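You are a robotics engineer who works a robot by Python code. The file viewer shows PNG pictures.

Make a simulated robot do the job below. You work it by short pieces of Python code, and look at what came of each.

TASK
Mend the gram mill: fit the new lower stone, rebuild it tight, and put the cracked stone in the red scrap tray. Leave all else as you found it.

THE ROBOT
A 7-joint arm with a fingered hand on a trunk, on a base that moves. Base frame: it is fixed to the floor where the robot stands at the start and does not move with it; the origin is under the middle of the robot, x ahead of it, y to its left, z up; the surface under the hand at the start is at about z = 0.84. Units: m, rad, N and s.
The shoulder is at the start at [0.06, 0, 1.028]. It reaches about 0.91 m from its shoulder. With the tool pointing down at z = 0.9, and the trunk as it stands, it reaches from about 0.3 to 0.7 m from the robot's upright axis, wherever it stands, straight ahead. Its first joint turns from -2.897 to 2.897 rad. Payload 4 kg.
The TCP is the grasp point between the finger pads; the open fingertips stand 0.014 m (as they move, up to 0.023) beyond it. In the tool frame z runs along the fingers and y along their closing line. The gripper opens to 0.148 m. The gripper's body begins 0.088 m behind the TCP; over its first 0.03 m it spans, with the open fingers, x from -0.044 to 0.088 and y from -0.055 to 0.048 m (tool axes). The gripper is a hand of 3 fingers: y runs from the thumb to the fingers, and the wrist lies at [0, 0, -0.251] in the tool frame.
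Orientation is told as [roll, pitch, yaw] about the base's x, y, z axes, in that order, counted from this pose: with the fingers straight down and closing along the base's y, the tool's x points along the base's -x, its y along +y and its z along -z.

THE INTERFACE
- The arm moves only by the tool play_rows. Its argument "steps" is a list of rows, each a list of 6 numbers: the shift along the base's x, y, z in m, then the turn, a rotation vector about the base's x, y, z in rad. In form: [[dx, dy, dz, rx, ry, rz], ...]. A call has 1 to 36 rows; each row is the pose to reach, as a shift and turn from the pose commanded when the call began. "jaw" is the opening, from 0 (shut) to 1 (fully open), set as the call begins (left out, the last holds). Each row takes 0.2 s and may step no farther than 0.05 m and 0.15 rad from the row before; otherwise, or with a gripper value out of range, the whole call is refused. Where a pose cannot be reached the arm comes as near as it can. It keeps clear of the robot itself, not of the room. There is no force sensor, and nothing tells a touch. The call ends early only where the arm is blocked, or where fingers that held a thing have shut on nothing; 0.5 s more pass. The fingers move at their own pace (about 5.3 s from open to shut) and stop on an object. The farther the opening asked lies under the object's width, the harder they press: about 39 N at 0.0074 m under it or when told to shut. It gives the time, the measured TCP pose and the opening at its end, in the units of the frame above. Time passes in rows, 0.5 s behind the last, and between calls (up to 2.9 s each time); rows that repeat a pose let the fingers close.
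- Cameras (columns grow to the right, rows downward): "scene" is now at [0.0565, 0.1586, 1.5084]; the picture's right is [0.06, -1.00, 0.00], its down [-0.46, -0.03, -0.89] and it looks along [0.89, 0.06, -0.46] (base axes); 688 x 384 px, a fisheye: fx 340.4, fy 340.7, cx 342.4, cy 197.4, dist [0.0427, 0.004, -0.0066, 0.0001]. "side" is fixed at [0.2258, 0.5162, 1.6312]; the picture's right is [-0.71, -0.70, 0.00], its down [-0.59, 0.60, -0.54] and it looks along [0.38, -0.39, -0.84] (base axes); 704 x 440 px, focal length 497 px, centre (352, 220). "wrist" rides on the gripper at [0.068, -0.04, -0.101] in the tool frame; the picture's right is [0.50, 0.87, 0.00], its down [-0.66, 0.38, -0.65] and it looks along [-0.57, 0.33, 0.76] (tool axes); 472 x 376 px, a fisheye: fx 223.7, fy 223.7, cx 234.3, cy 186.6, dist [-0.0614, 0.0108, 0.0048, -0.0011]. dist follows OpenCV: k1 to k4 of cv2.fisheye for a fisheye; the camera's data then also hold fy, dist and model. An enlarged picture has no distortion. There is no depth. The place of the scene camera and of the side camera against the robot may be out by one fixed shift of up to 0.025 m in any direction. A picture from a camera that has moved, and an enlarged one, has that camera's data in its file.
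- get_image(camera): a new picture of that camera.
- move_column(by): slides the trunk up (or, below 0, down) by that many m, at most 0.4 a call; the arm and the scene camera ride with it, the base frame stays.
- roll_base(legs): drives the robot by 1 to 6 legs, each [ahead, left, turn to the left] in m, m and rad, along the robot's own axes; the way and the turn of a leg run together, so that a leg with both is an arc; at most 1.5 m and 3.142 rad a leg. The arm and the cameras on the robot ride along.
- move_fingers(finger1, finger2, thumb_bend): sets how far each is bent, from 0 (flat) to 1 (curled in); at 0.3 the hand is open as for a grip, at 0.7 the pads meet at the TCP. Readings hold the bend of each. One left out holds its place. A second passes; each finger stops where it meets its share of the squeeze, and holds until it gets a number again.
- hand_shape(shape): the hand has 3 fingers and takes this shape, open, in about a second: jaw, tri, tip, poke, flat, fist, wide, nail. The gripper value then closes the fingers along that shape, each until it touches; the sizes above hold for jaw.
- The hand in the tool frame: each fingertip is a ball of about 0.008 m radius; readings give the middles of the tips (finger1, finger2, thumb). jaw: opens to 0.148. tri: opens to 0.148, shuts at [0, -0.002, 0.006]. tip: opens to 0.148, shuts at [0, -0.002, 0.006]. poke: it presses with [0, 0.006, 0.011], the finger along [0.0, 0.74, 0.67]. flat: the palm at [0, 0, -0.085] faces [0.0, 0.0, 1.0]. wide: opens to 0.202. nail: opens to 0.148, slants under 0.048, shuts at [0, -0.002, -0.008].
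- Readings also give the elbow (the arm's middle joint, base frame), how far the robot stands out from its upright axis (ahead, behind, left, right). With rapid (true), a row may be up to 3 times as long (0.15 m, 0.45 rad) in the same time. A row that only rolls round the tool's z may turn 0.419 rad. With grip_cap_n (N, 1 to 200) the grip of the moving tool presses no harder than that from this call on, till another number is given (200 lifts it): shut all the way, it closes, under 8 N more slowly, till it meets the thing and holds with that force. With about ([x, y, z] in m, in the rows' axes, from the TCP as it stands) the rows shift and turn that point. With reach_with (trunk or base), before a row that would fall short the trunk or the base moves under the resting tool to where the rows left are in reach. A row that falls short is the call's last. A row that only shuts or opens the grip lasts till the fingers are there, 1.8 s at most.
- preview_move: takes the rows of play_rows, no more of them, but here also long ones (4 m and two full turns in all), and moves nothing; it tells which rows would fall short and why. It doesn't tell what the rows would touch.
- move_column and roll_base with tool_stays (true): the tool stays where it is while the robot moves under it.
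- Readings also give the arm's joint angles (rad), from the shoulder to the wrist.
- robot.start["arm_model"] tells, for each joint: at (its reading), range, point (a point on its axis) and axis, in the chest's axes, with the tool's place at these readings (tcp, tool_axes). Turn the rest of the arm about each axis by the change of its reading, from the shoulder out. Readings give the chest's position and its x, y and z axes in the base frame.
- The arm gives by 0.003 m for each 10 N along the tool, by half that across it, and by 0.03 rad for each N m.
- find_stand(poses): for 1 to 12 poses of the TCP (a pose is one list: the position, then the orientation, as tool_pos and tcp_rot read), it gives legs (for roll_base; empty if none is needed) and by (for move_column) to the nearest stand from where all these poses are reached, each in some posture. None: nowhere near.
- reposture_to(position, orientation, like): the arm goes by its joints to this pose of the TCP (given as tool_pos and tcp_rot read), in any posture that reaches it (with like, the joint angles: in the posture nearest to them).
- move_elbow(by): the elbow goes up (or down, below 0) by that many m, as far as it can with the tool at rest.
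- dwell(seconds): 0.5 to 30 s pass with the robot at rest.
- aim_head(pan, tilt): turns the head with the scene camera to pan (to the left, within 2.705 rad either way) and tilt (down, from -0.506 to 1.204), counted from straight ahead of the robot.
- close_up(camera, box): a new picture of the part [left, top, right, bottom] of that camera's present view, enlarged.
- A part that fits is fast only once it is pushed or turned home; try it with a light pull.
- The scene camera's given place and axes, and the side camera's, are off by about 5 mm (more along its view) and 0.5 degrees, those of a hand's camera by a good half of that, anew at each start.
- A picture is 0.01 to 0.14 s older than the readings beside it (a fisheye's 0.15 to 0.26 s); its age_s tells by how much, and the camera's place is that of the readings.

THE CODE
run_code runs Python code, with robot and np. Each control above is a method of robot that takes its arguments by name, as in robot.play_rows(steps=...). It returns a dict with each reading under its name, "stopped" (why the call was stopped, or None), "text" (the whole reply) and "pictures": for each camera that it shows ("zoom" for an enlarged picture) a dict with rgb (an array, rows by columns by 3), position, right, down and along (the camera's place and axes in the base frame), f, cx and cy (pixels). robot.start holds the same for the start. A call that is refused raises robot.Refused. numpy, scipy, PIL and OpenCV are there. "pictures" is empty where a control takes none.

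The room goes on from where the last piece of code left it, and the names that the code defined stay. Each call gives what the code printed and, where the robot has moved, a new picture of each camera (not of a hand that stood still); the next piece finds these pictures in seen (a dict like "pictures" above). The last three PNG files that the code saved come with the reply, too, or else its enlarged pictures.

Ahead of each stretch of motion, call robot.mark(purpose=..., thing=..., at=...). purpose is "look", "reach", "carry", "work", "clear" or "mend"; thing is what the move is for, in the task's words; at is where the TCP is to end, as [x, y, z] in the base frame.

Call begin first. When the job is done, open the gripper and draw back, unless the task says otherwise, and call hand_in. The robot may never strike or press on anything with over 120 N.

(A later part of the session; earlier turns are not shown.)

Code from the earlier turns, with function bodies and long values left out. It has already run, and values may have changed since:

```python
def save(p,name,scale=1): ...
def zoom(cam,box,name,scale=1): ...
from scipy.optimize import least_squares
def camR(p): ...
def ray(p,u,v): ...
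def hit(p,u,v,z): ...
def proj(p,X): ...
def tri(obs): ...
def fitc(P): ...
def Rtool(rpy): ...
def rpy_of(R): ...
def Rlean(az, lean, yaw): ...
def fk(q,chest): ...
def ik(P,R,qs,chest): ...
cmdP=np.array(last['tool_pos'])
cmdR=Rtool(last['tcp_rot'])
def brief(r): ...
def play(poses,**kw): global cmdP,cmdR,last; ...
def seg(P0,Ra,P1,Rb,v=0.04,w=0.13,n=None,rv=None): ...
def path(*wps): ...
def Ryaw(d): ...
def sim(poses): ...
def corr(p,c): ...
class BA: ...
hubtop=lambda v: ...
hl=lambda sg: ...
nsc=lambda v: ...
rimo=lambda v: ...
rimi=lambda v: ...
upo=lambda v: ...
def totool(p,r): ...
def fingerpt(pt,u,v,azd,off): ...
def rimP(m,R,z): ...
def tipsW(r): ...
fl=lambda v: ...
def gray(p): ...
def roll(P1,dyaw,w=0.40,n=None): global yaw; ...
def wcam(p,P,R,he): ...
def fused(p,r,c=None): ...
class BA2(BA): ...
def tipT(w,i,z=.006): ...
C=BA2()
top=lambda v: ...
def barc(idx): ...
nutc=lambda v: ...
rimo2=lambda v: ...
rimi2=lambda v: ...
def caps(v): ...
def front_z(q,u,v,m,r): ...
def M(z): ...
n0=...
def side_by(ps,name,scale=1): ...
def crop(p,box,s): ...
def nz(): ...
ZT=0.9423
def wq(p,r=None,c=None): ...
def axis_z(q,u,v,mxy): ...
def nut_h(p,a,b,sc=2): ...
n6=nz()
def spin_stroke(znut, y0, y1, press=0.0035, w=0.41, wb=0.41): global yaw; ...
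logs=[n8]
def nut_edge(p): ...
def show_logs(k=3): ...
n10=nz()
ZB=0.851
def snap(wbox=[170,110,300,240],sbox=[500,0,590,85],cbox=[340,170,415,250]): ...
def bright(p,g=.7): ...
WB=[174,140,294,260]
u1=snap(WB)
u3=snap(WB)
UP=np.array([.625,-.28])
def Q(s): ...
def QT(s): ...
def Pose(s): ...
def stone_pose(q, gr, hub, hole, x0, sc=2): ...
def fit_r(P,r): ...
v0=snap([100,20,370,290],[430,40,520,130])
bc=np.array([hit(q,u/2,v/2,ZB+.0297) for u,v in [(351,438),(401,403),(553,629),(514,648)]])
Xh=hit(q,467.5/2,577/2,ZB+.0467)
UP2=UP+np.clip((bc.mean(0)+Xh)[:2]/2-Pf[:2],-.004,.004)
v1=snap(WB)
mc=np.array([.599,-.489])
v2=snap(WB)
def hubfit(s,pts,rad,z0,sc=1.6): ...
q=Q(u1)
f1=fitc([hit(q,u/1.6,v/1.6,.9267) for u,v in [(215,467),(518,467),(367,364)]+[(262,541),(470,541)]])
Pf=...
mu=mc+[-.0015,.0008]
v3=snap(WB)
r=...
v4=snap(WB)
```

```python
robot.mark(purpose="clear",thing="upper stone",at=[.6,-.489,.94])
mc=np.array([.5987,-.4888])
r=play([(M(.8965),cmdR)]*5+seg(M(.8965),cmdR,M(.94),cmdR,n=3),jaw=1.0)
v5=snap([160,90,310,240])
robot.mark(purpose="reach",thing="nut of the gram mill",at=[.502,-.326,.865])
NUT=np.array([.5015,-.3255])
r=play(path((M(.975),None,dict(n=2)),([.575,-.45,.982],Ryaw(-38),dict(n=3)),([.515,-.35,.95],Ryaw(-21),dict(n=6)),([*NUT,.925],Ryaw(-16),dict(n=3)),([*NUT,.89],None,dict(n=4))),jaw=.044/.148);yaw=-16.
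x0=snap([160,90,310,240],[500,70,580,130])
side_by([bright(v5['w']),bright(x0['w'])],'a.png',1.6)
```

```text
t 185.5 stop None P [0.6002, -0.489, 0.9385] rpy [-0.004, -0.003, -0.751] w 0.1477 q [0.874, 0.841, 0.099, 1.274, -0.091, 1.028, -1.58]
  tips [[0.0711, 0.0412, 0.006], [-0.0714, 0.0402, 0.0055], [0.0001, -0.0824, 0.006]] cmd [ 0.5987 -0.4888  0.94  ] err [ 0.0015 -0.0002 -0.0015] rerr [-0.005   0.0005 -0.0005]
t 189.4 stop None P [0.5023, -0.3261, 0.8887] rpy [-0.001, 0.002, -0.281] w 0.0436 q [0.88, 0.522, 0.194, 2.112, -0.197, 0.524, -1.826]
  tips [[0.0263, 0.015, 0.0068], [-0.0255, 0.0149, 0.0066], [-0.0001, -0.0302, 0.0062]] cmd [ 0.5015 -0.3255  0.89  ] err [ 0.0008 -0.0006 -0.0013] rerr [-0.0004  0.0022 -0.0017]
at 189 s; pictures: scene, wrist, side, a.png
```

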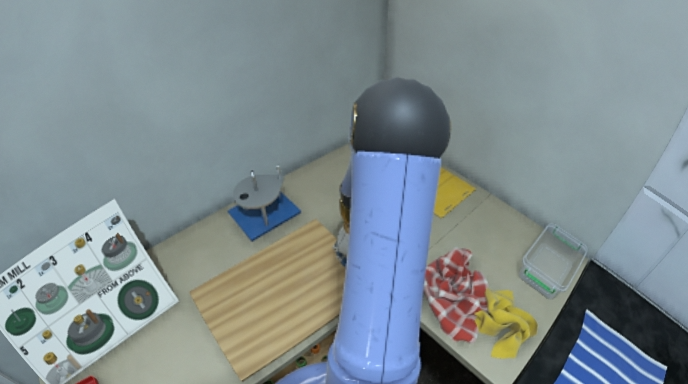

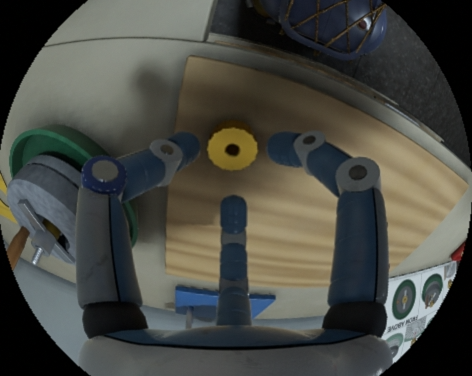

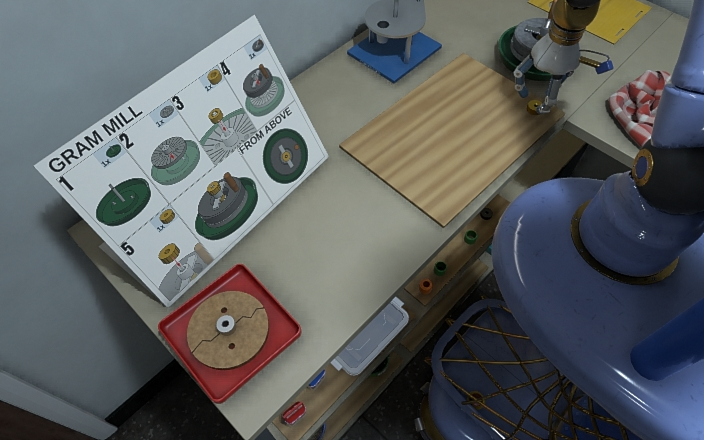

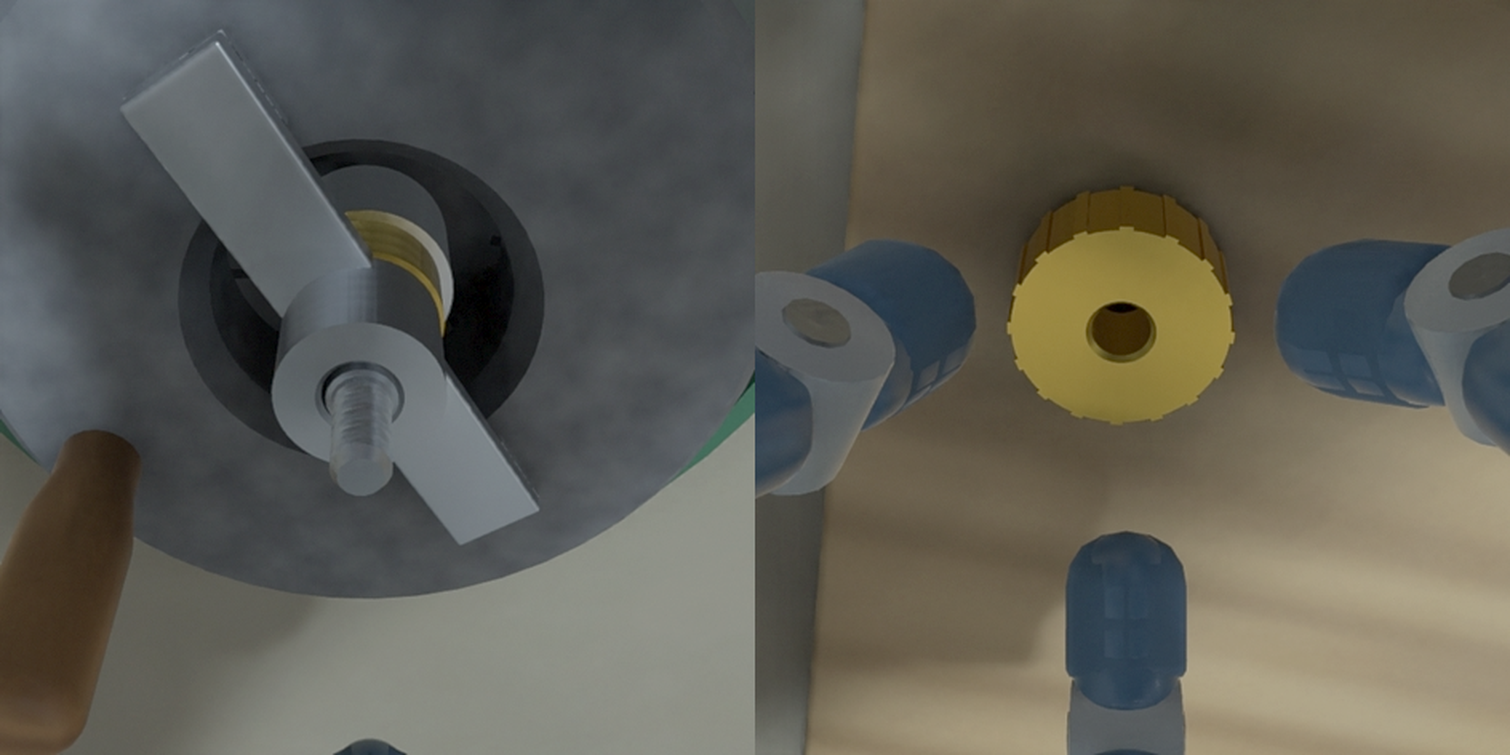

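```python
X=hit(Q(x0),(1121.5-755)/1.6,332/1.6,ZB+.0133);print(X,Pose(x0)[0])
print('spindle',hit(Q(v5),361/1.6,477/1.6,ZT),hit(Q(v5),361/1.6,397/1.6,.9267),Pose(v5)[0])
NUT=NUT+np.clip(X[:2]-Pose(x0)[0][:2],-.004,.004)
r=play(path(([*NUT,.8652],None,dict(n=3))))
r=play([(cmdP,cmdR)],jaw=0,grip_cap_n=9)
x1=snap()
robot.mark(purpose="carry",thing="nut of the gram mill",at=[.6,-.489,.945])
r=play(path(([*NUT,.885],None,dict(n=3))))
if r['stopped'] is None and r['gripper_width']>.024:
    r=play(path(([.512,-.345,.94],None,dict(n=2)),([.575,-.45,.978],None,dict(n=4)),(M(.974),None,dict(n=3)),(M(.9605),None,dict(n=2))))
x2=snap(sbox=[520,0,580,50])
save(bright(x2['w']),'a.png',2);save(bright(x2['s']),'b.png',2);side_by([bright(x1['w']),bright(n10['w'])],'c.png',1.6)
```

```text
[ 0.5009 -0.3267  0.8643] [ 0.502  -0.3256  0.8889]
spindle [ 0.6021 -0.4904  0.9423] [ 0.6007 -0.4902  0.9267] [ 0.5994 -0.4883  0.9393]
t 190.4 stop None P [0.502, -0.3282, 0.8638] rpy [-0.001, 0.002, -0.281] w 0.0437 q [0.867, 0.583, 0.173, 2.11, -0.218, 0.464, -1.813]
  tips [[0.0263, 0.015, 0.0068], [-0.0255, 0.0149, 0.0066], [-0.0001, -0.0302, 0.0062]] cmd [ 0.5003 -0.3266  0.8652] err [ 0.0017 -0.0016 -0.0014] rerr [-0.0004  0.0022 -0.0017]
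t 191.8 stop None P [0.5019, -0.3281, 0.8636] rpy [-0.002, 0.002, -0.281] w 0.0278 q [0.867, 0.583, 0.173, 2.11, -0.22, 0.463, -1.812]
  tips [[0.0181, 0.0107, 0.0057], [-0.0191, 0.0102, 0.0045], [-0.0001, -0.0214, 0.0053]] cmd [ 0.5003 -0.3266  0.8652] err [ 0.0016 -0.0015 -0.0016] rerr [-0.0014  0.0025 -0.0017]
t 192.9 stop None P [0.5017, -0.3257, 0.8852] rpy [-0.002, 0.002, -0.281] w 0.0274 q [0.88, 0.531, 0.192, 2.115, -0.204, 0.511, -1.82]
  tips [[0.0181, 0.0107, 0.0057], [-0.0181, 0.011, 0.0057], [-0.0001, -0.0214, 0.0053]] cmd [ 0.5003 -0.3266  0.885 ] err [0.0014 0.0009 0.0002] rerr [-0.0014  0.0025 -0.0017]
t 195.5 stop None P [0.6002, -0.4883, 0.9609] rpy [-0.002, 0.002, -0.281] w 0.028 q [0.939, 0.826, 0.211, 1.248, -0.178, 1.084, -1.997]
  tips [[0.0183, 0.0097, 0.006], [-0.019, 0.0088, 0.006], [-0.0001, -0.0214, 0.0053]] cmd [ 0.5987 -0.4888  0.9605] err [0.0015 0.0005 0.0004] rerr [-0.0014  0.0025 -0.0017]
at 196 s; pictures: scene, wrist, side, a.png, b.png, c.png
```

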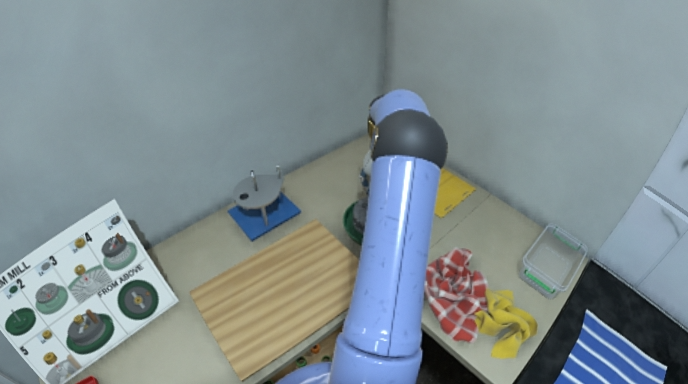

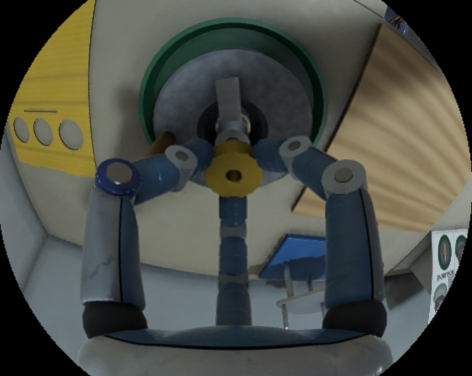

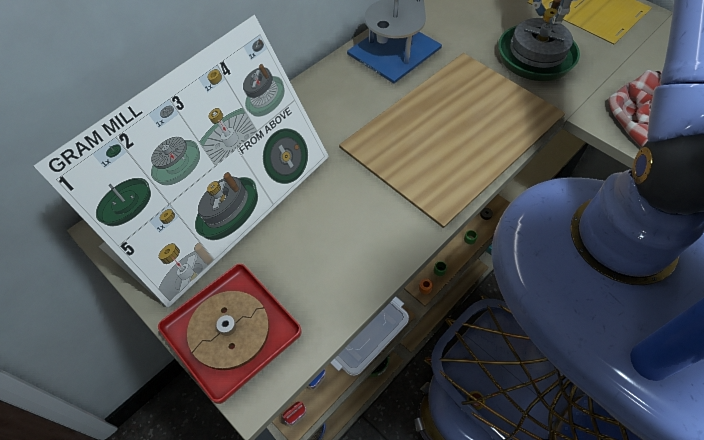

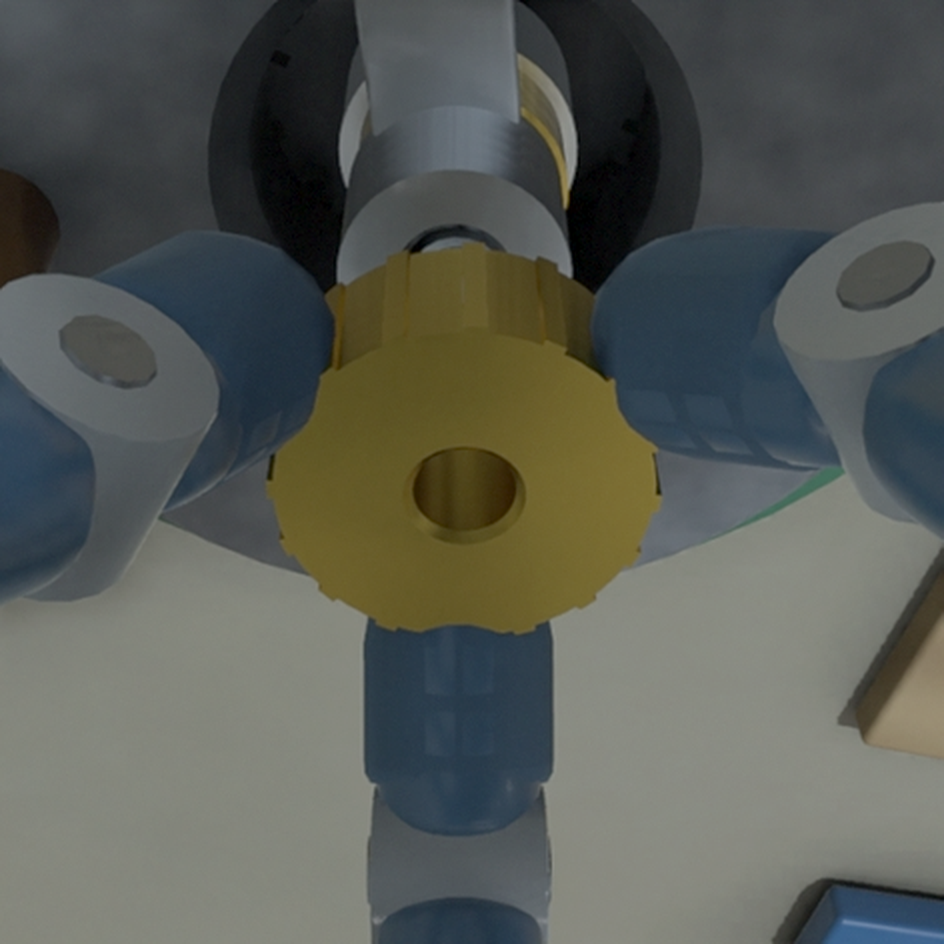

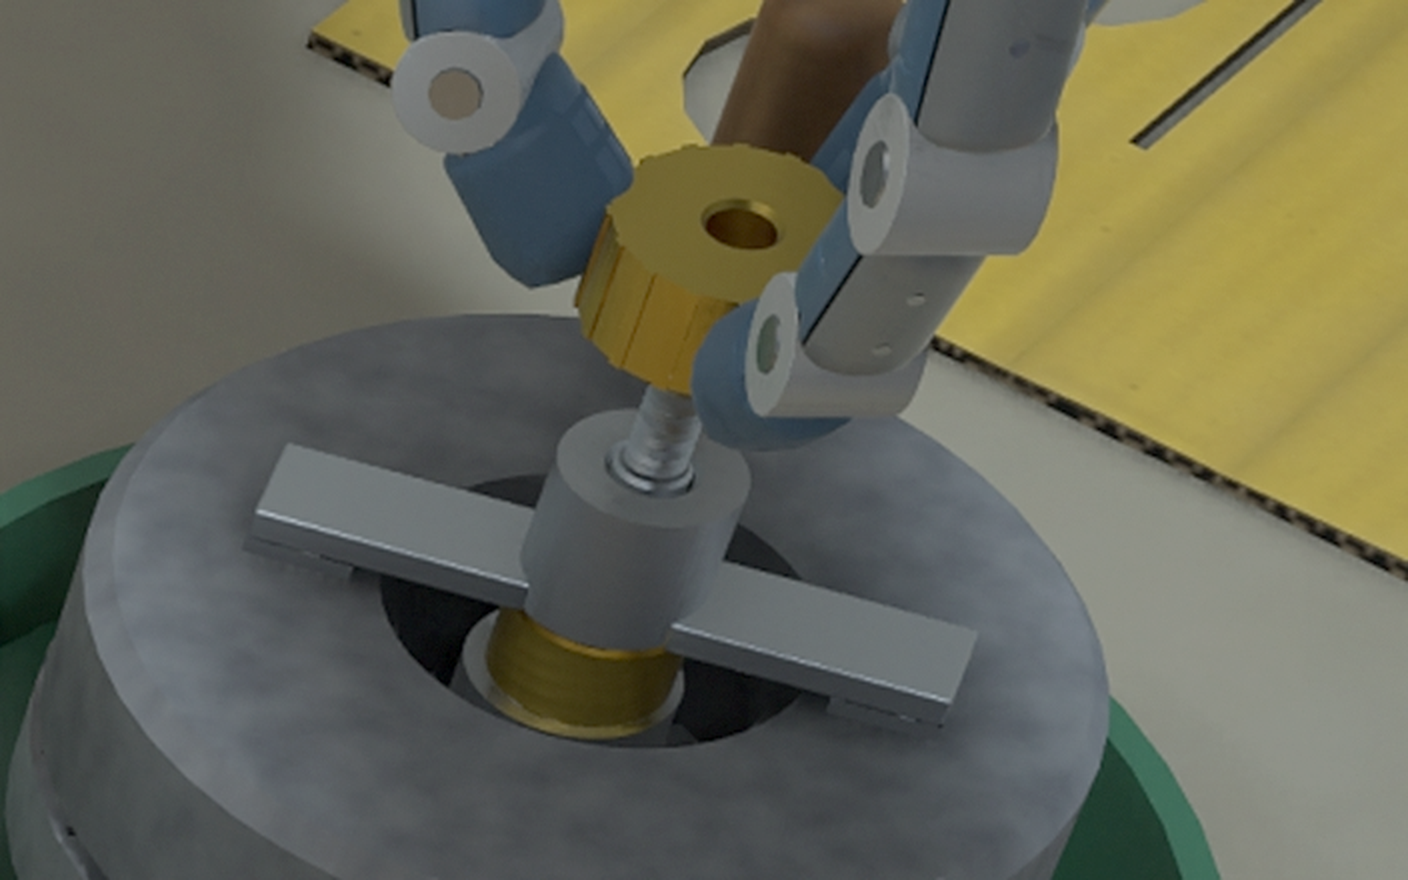

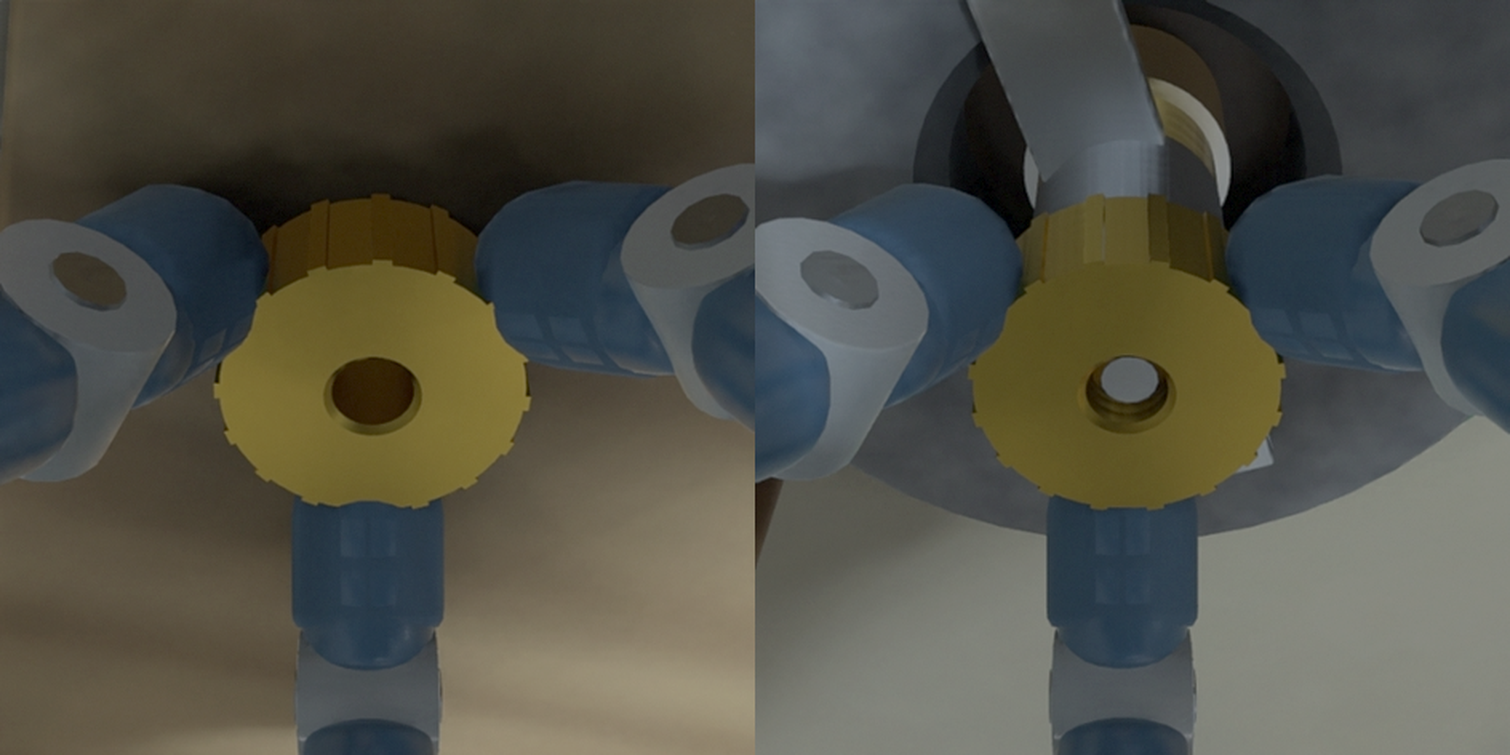

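```python
q=Q(x2);qs=C.cam(C.v,'side',x2['s'])
Xn,e=tri([(q,464.5/2,495/2),(qs,739/2,224/2)]);print(Xn,e)
hc=fitc([hit(q,u/2,v/2,.9267) for u,v in [(337,275),(572,272),(455,171),(370,203),(540,203)]]);print(hc)
uv=proj(q,np.r_[hc[0],.9267])[0];Xh,e=tri([(q,*uv),(qs,653/2,468/2)]);print(Xh,e)
Xs,e=tri([(q,uv[0]+1.5,uv[1]),(qs,656.5/2,466/2)]);print(Xs,e)
print(Xs-Xn,Pose(x2)[0],hit(q,464.5/2,495/2,Pose(x2)[0][2]+.0003))
```

```text
[ 0.6    -0.4882  0.9615] [0.0002, 0.0002]
(array([ 0.6002, -0.4892]), np.float64(0.011855513485512418), np.float64(4.304750051715468e-05))
[ 0.6    -0.4892  0.9264] [0.0004, 0.0004]
[ 0.5995 -0.489   0.9271] [0.0004, 0.0004]
[-0.0005 -0.0008 -0.0344] [ 0.6001 -0.4882  0.9604] [ 0.6009 -0.488   0.9607]
at 196 s; pictures: none, as the robot has not moved
```

```python
mc=mc+[-.0005,-.0008]
r=play(path((M(.957),None,dict(n=1)),(M(.949),None,dict(n=4))))
x3=snap(sbox=[520,0,580,50])
if r['stopped'] is None and r['tool_pos'][2]<.951:
    robot.mark(purpose="work",thing="nut of the gram mill (screw on)",at=[.6,-.489,.944])
    r=play(path((M(.9428),None,dict(n=3)),(M(.9426),Ryaw(-68),dict(n=7))));yaw=-68.
x4=snap(sbox=[520,0,580,50])
side_by([bright(x3['w']),bright(x4['w'])],'a.png',1.6);side_by([x3['s'],x4['s']],'b.png')
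```

```text
t 196.9 stop None P [0.5993, -0.4896, 0.9496] rpy [-0.002, 0.002, -0.281] w 0.028 q [0.939, 0.84, 0.209, 1.26, -0.182, 1.059, -1.997]
  tips [[0.0183, 0.0097, 0.006], [-0.019, 0.0088, 0.006], [-0.0001, -0.0214, 0.0053]] cmd [ 0.5982 -0.4896  0.949 ] err [0.0011 0.     0.0006] rerr [-0.0014  0.0025 -0.0017]
t 199.3 stop None P [0.6, -0.4886, 0.9435] rpy [0.001, -0.003, -1.185] w 0.0282 q [0.826, 0.836, 0.012, 1.264, -0.01, 1.038, -1.197]
  tips [[0.0183, 0.0097, 0.006], [-0.019, 0.0088, 0.006], [-0.0001, -0.0214, 0.0053]] cmd [ 0.5982 -0.4896  0.9426] err [0.0018 0.001  0.0009] rerr [-0.0024 -0.0021  0.0018]
at 199 s; pictures: scene, wrist, side, a.png, b.png
```

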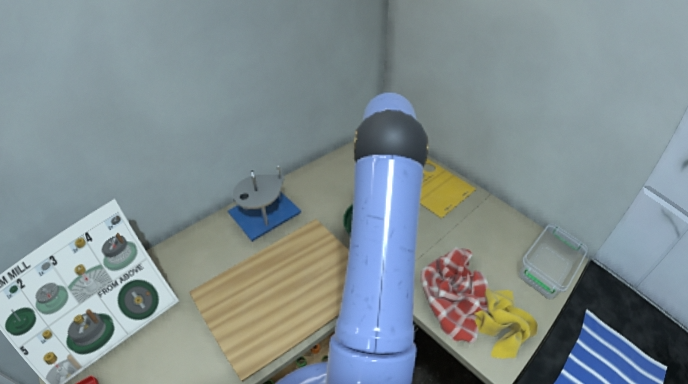

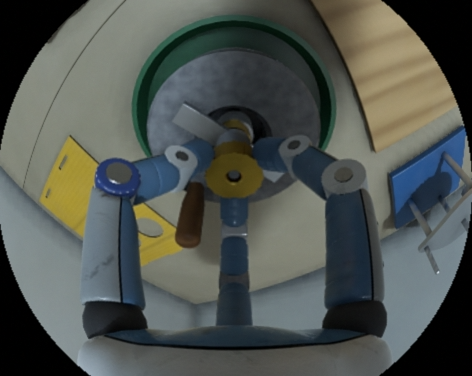

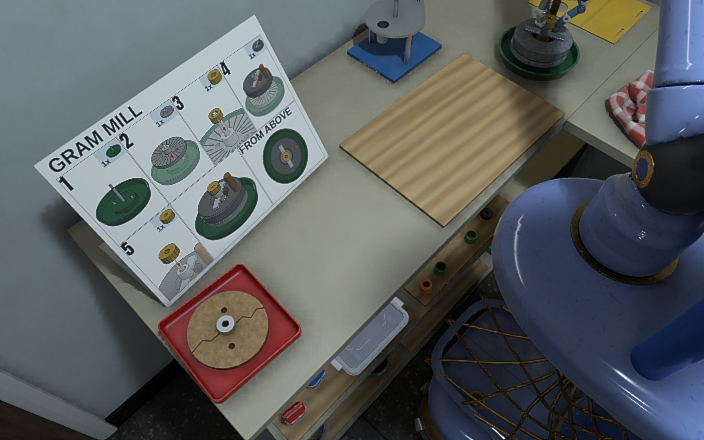

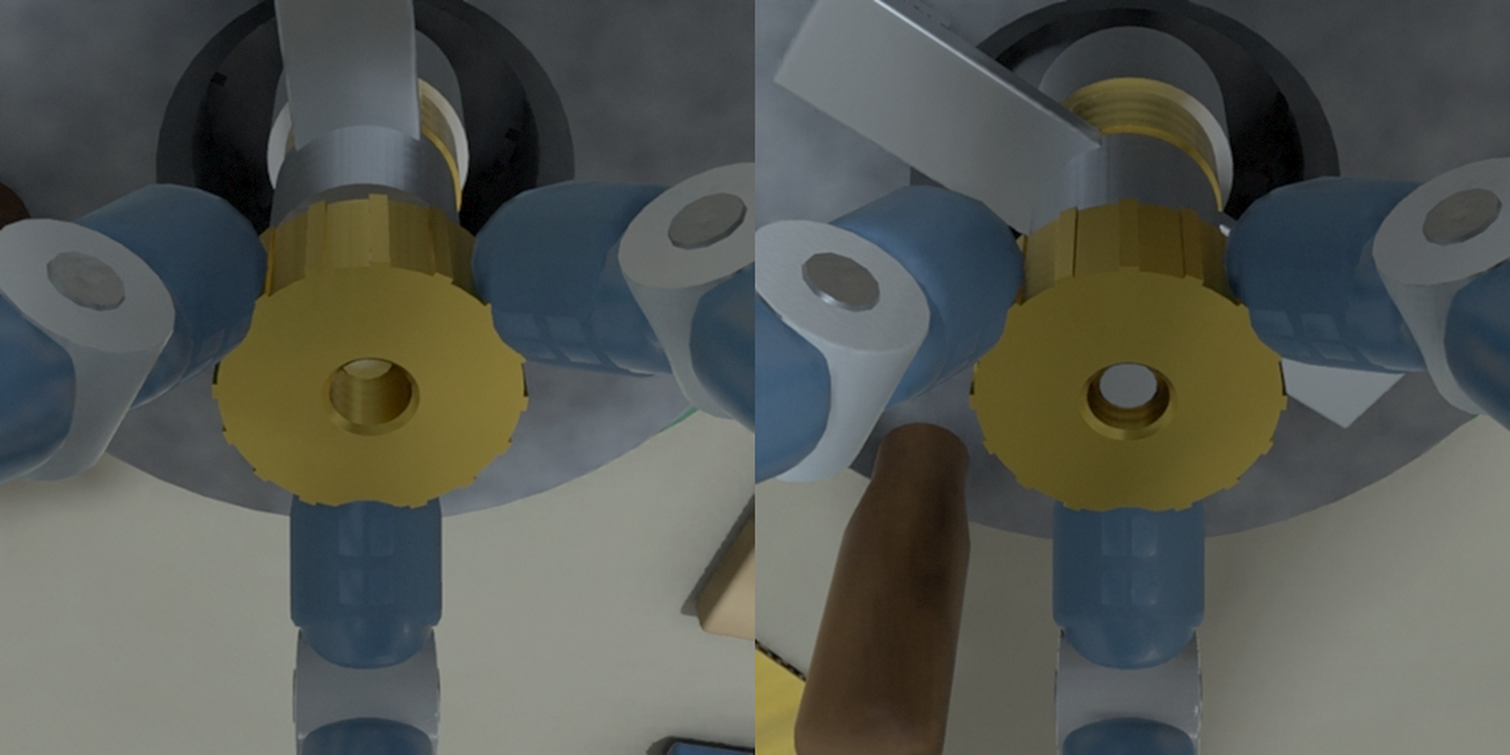

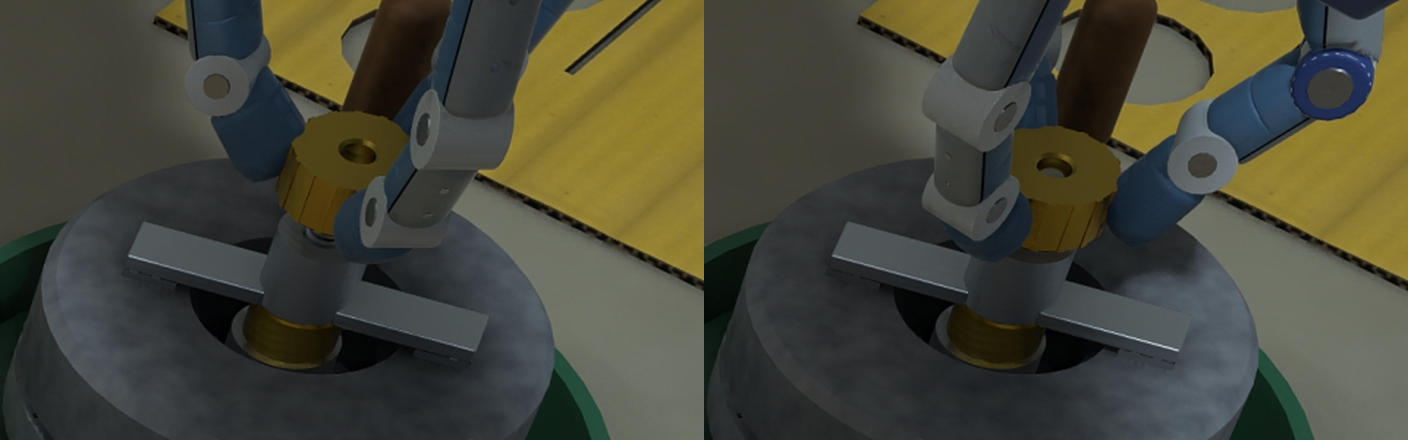

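```python
mc=np.array([.5987,-.4892])
ps=[(M(.944),cmdR)]*3;ps+=seg(*ps[-1],M(.964),Ryaw(-45),n=3)
r=play(ps,jaw=.040/.148)
r=play(path((M(.963),Ryaw(-5),dict(n=5))),jaw=.014/.148,grip_cap_n=12);yaw=-5.
zn=0.9451
r=spin_stroke(zn,42,-336,press=.0048);zn-=.0013
logs=[logs[-1],nz()];show_logs(2)
side_by([bright(l['w']) for l in logs[-2:]],'a.png',1.6);save(logs[-1]['c'],'b.png')
```

```text
t 200.8 stop None P [0.5999, -0.49, 0.9634] rpy [-0.002, -0.002, -0.786] w 0.0399 q [0.874, 0.813, 0.101, 1.246, -0.086, 1.084, -1.55]
  tips [[0.0233, 0.0143, 0.0065], [-0.0237, 0.0134, 0.006], [-0.0003, -0.0284, 0.0055]] cmd [ 0.5987 -0.4892  0.964 ] err [ 0.0012 -0.0008 -0.0006] rerr [-0.0028  0.     -0.0006]
t 202.2 stop None P [0.5997, -0.4896, 0.9631] rpy [-0.003, -0.001, -0.085] w 0.0127 q [0.965, 0.822, 0.253, 1.253, -0.211, 1.091, -2.176]
  tips [[0.0099, 0.0066, 0.0048], [-0.0106, 0.0059, 0.0056], [-0.0009, -0.0134, 0.0055]] cmd [ 0.5987 -0.4892  0.963 ] err [ 0.001  -0.0004  0.0001] rerr [-0.0031 -0.0007  0.0023]
t 207.1 stop None P [0.5991, -0.4905, 0.9564] rpy [-0.007, 0.001, 0.424] w 0.0144 q [0.328, 1.019, -0.944, 1.257, 0.813, 1.244, 3.012]
  tips [[0.0122, 0.0069, 0.0059], [-0.0134, 0.008, 0.0062], [-0.0001, -0.0147, 0.0063]] cmd [ 0.5987 -0.4892  0.9538] err [ 0.0004 -0.0013  0.0026] rerr [-0.0068 -0.002   0.0051]
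at 207 s; pictures: scene, wrist, side, c.png, a.png, b.png
```

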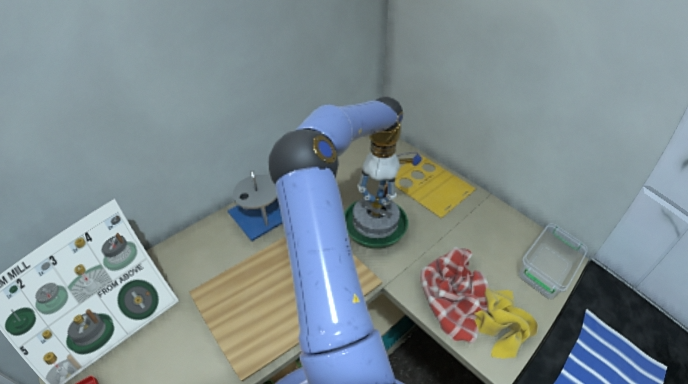

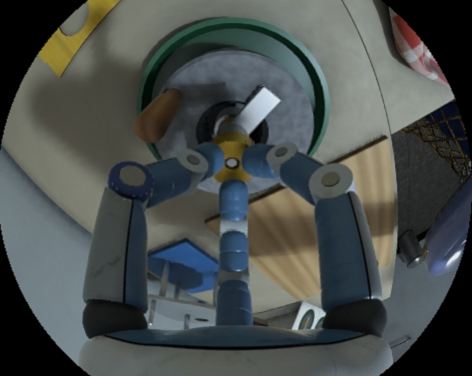

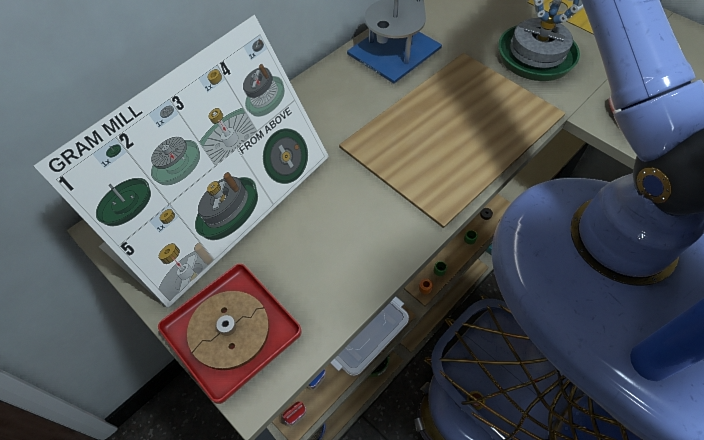

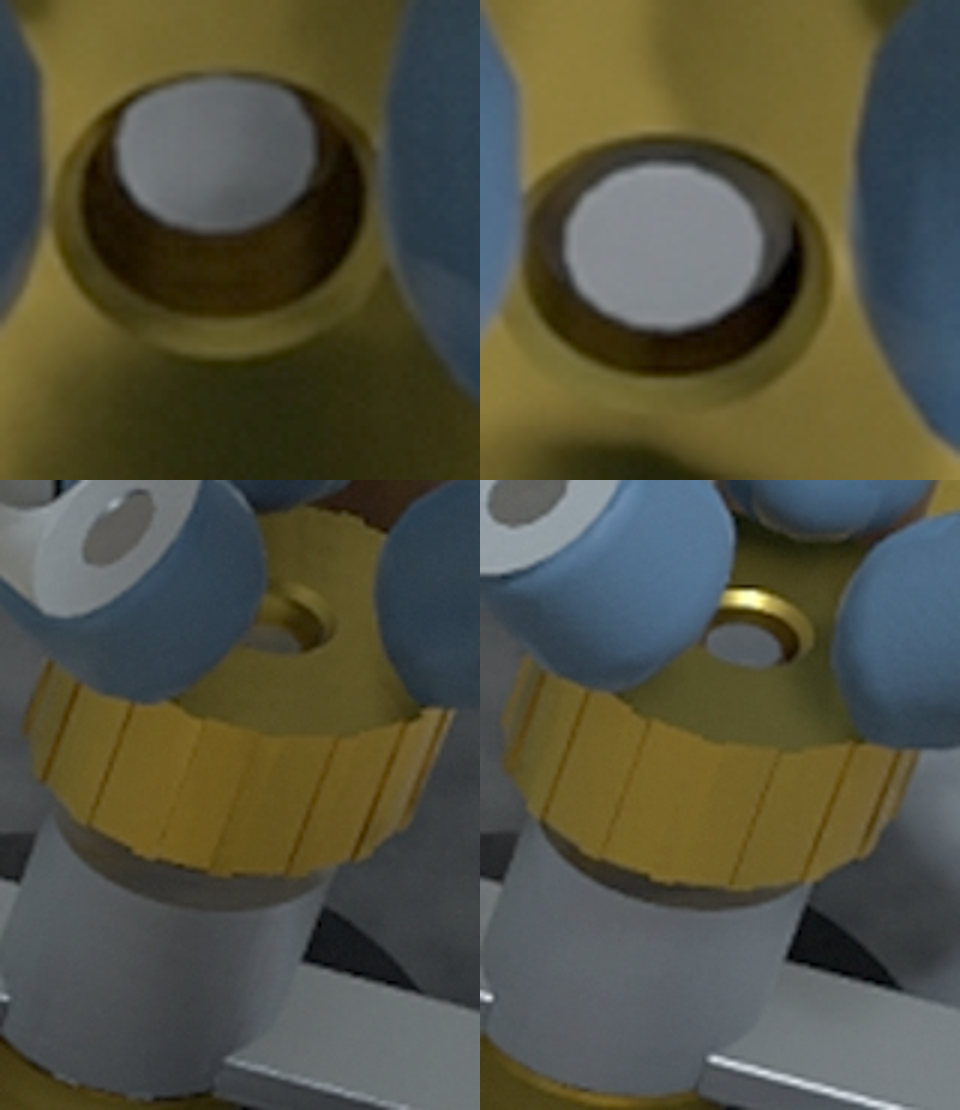

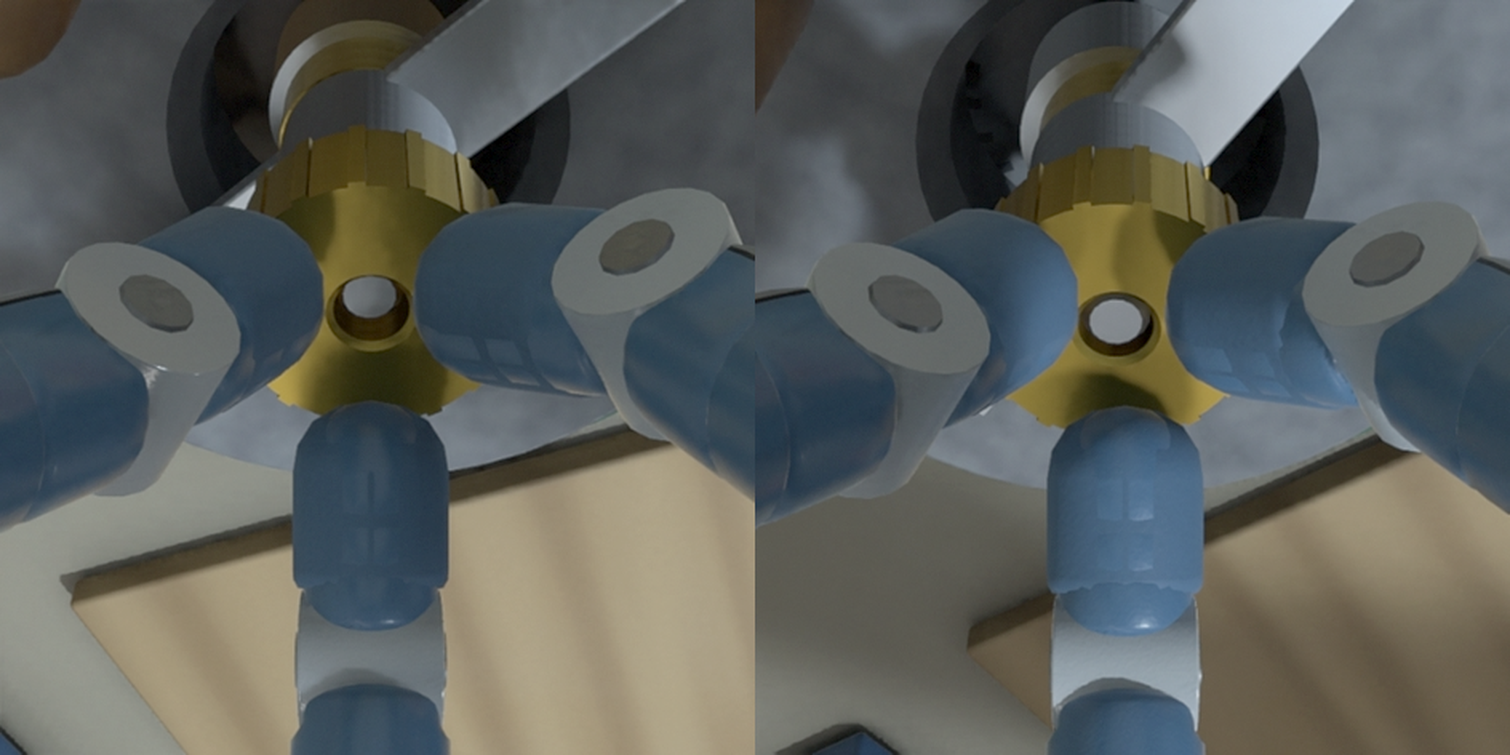

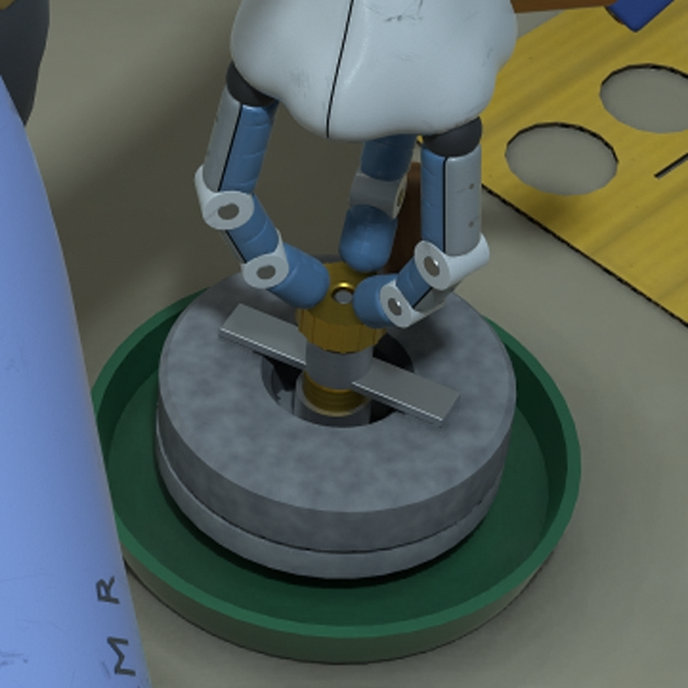

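```python
mc=np.array([.5992,-.4890]);zn=.9436
for k in range(2):
    r=spin_stroke(zn,42,-336,press=.0048);zn-=.0013
    logs.append(nz())
    if r['stopped']:break
show_logs(3)
side_by([bright(l['w']) for l in logs[-2:]],'a.png',1.6);side_by([n6['c'],logs[-1]['c']],'b.png')
```

```text
t 214.8 stop None P [0.5989, -0.4897, 0.9568] rpy [-0.001, 0.0, 0.426] w 0.0148 q [0.318, 1.045, -0.984, 1.25, 0.855, 1.269, 2.997]
  tips [[0.0126, 0.0076, 0.0048], [-0.0134, 0.008, 0.0062], [-0.0001, -0.0147, 0.0063]] cmd [ 0.5992 -0.489   0.9523] err [-0.0003 -0.0007  0.0045] rerr [-0.0009 -0.0004  0.0071]
t 222.4 stop None P [0.6007, -0.4899, 0.9541] rpy [-0.007, -0.004, 0.428] w 0.0157 q [0.314, 1.045, -0.984, 1.255, 0.859, 1.262, 2.993]
  tips [[0.013, 0.0065, 0.0044], [-0.0148, 0.0067, 0.0053], [-0.0001, -0.0147, 0.0063]] cmd [ 0.5992 -0.489   0.951 ] err [ 0.0015 -0.0009  0.0031] rerr [-0.0047 -0.0065  0.0091]
at 222 s; pictures: scene, wrist, side, c.png, a.png, b.png
```

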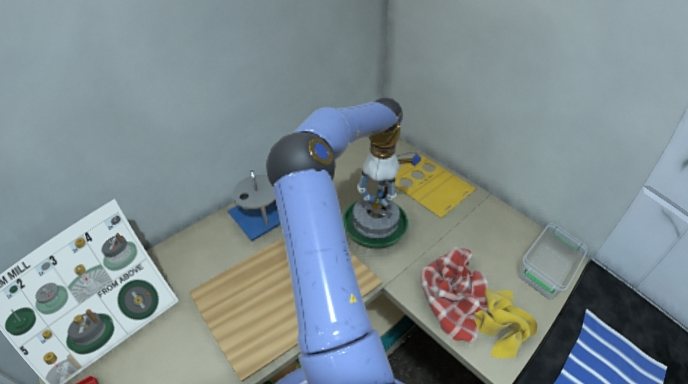

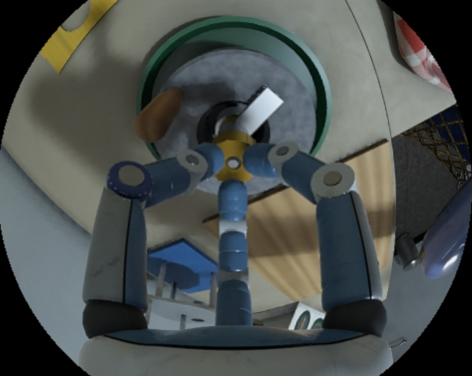

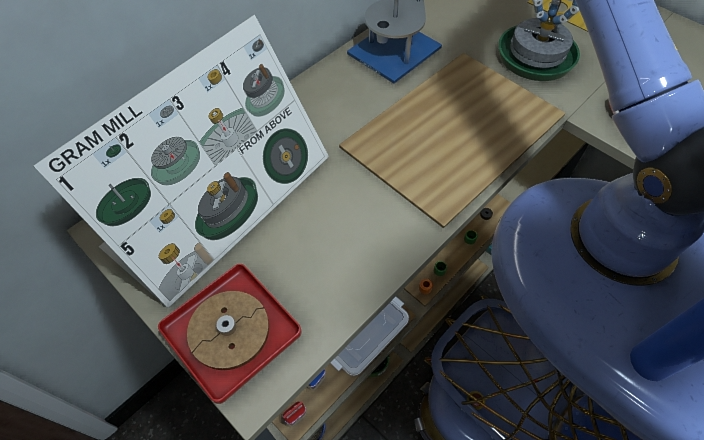

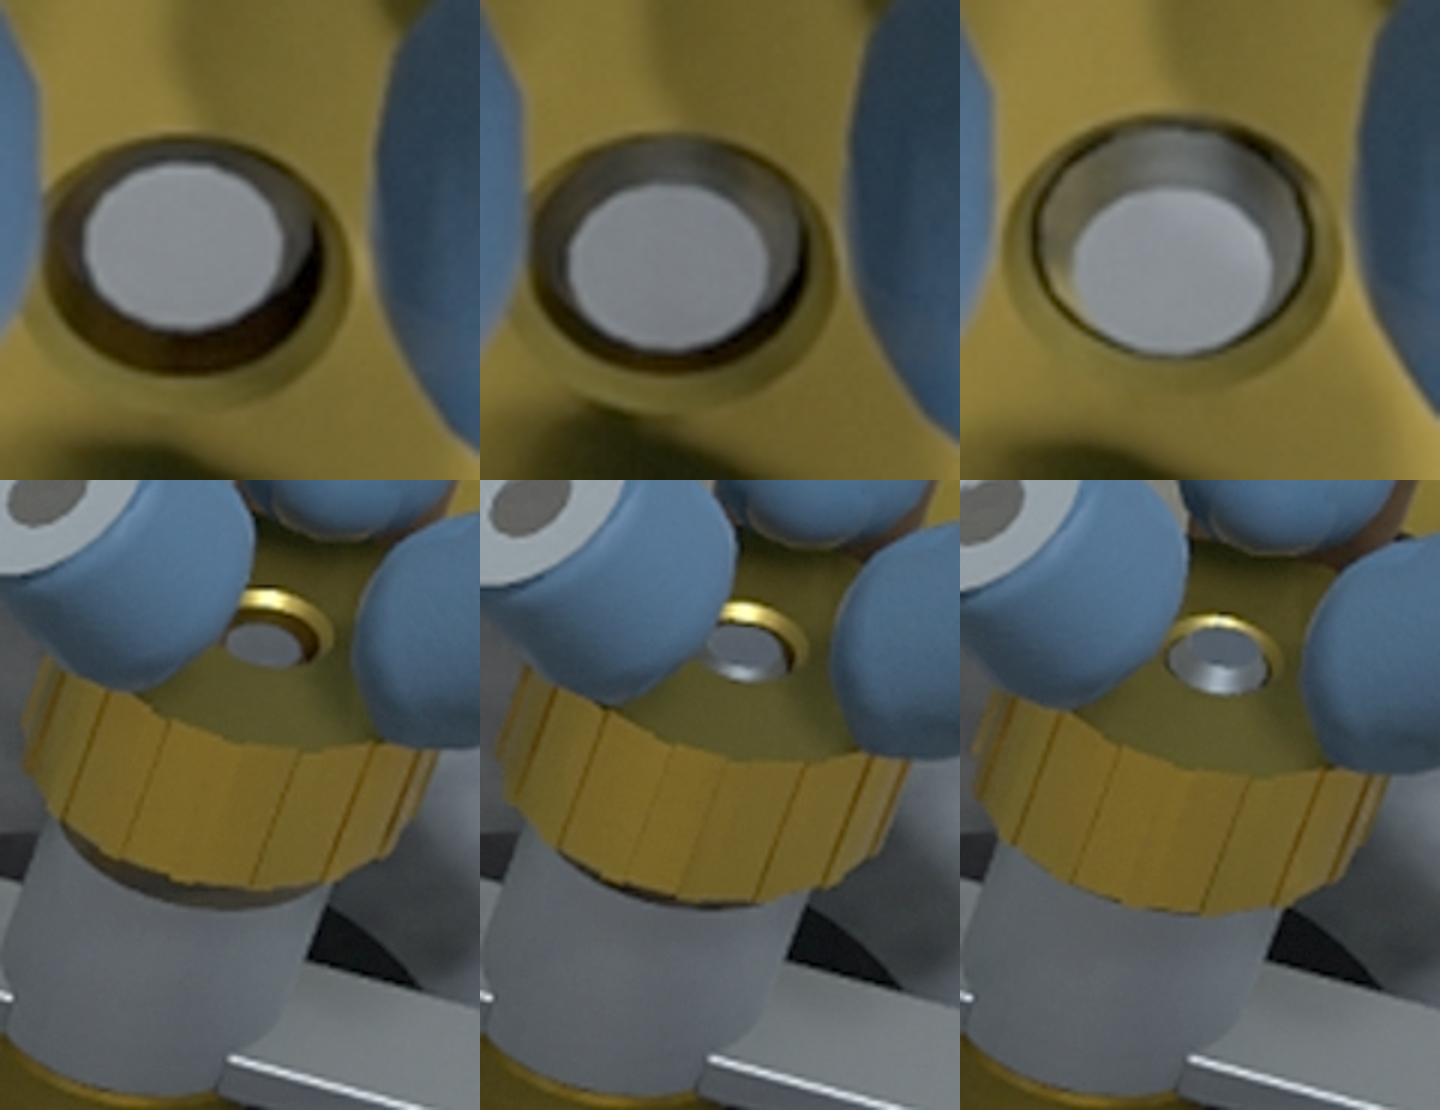

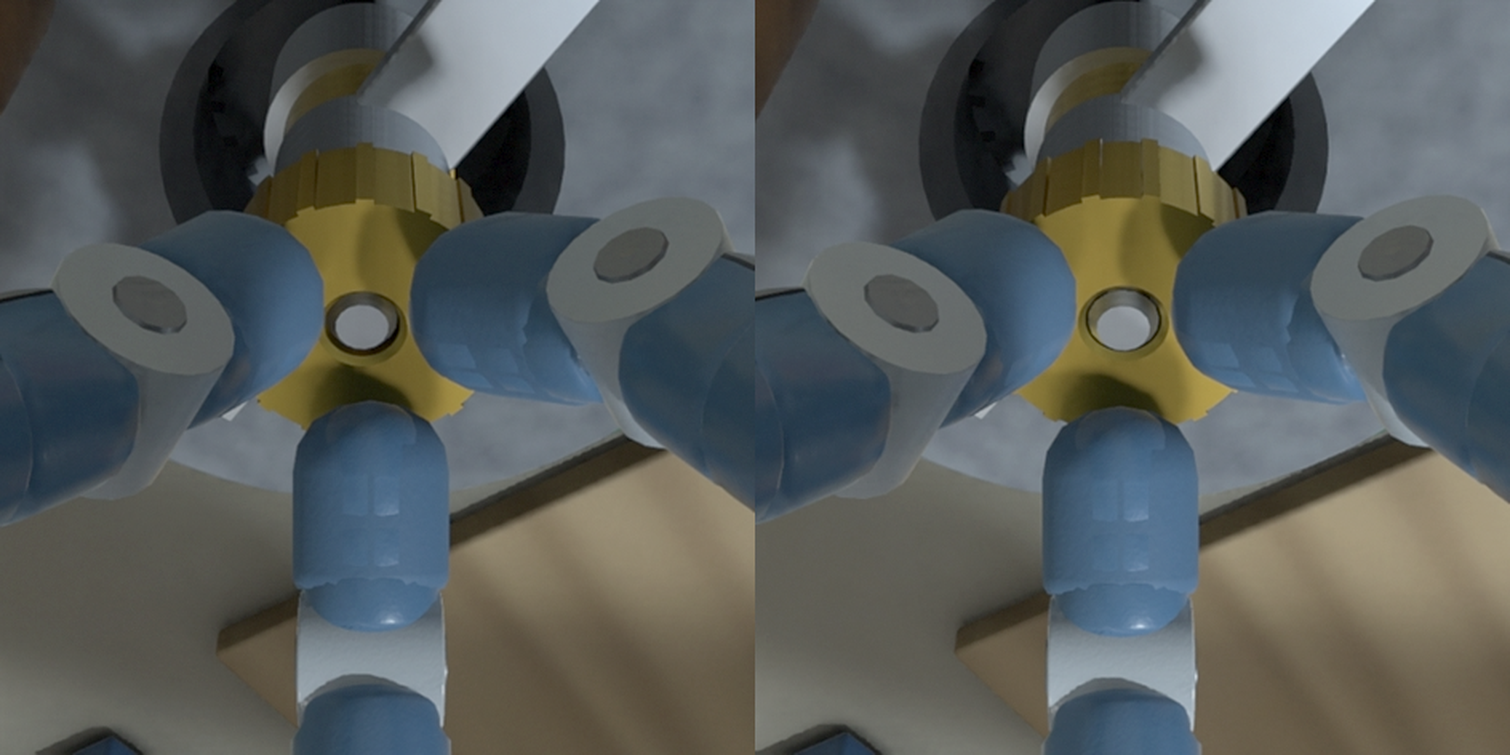

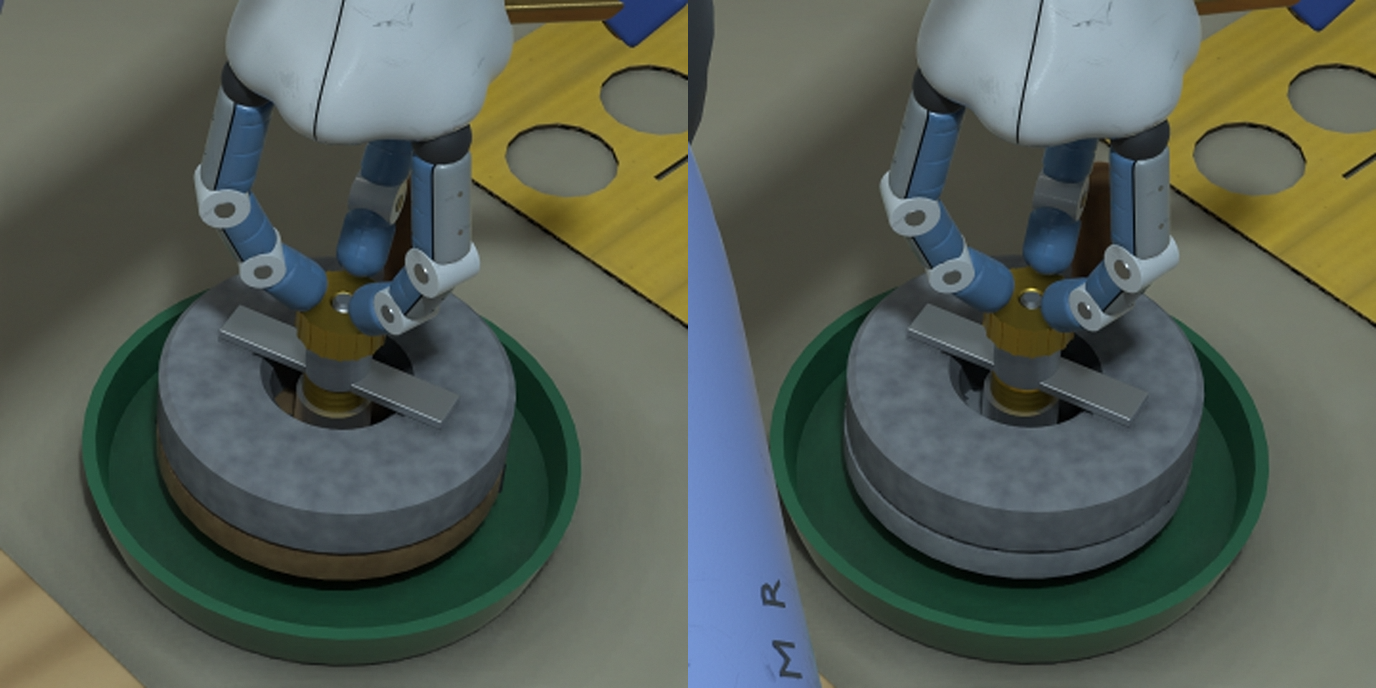

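```python
zn=.9414
r=spin_stroke(zn,42,-336,press=.0055)
logs.append(nz());logs.insert(-2,n6);show_logs(3)
side_by([bright(l['w']) for l in logs[-2:]],'a.png',1.6);side_by([n0['c'],logs[-1]['c']],'b.png')
```

```text
t 230.1 stop None P [0.5979, -0.4879, 0.9529] rpy [0.002, -0.006, 0.425] w 0.0151 q [0.314, 1.042, -0.983, 1.26, 0.859, 1.265, 2.993]
  tips [[0.0175, 0.0115, 0.0077], [-0.0123, 0.0103, 0.006], [-0.0001, -0.0147, 0.0063]] cmd [ 0.5992 -0.489   0.9494] err [-0.0013  0.0011  0.0035] rerr [ 0.0043 -0.0047  0.0061]
at 230 s; pictures: scene, wrist, side, c.png, a.png, b.png
```

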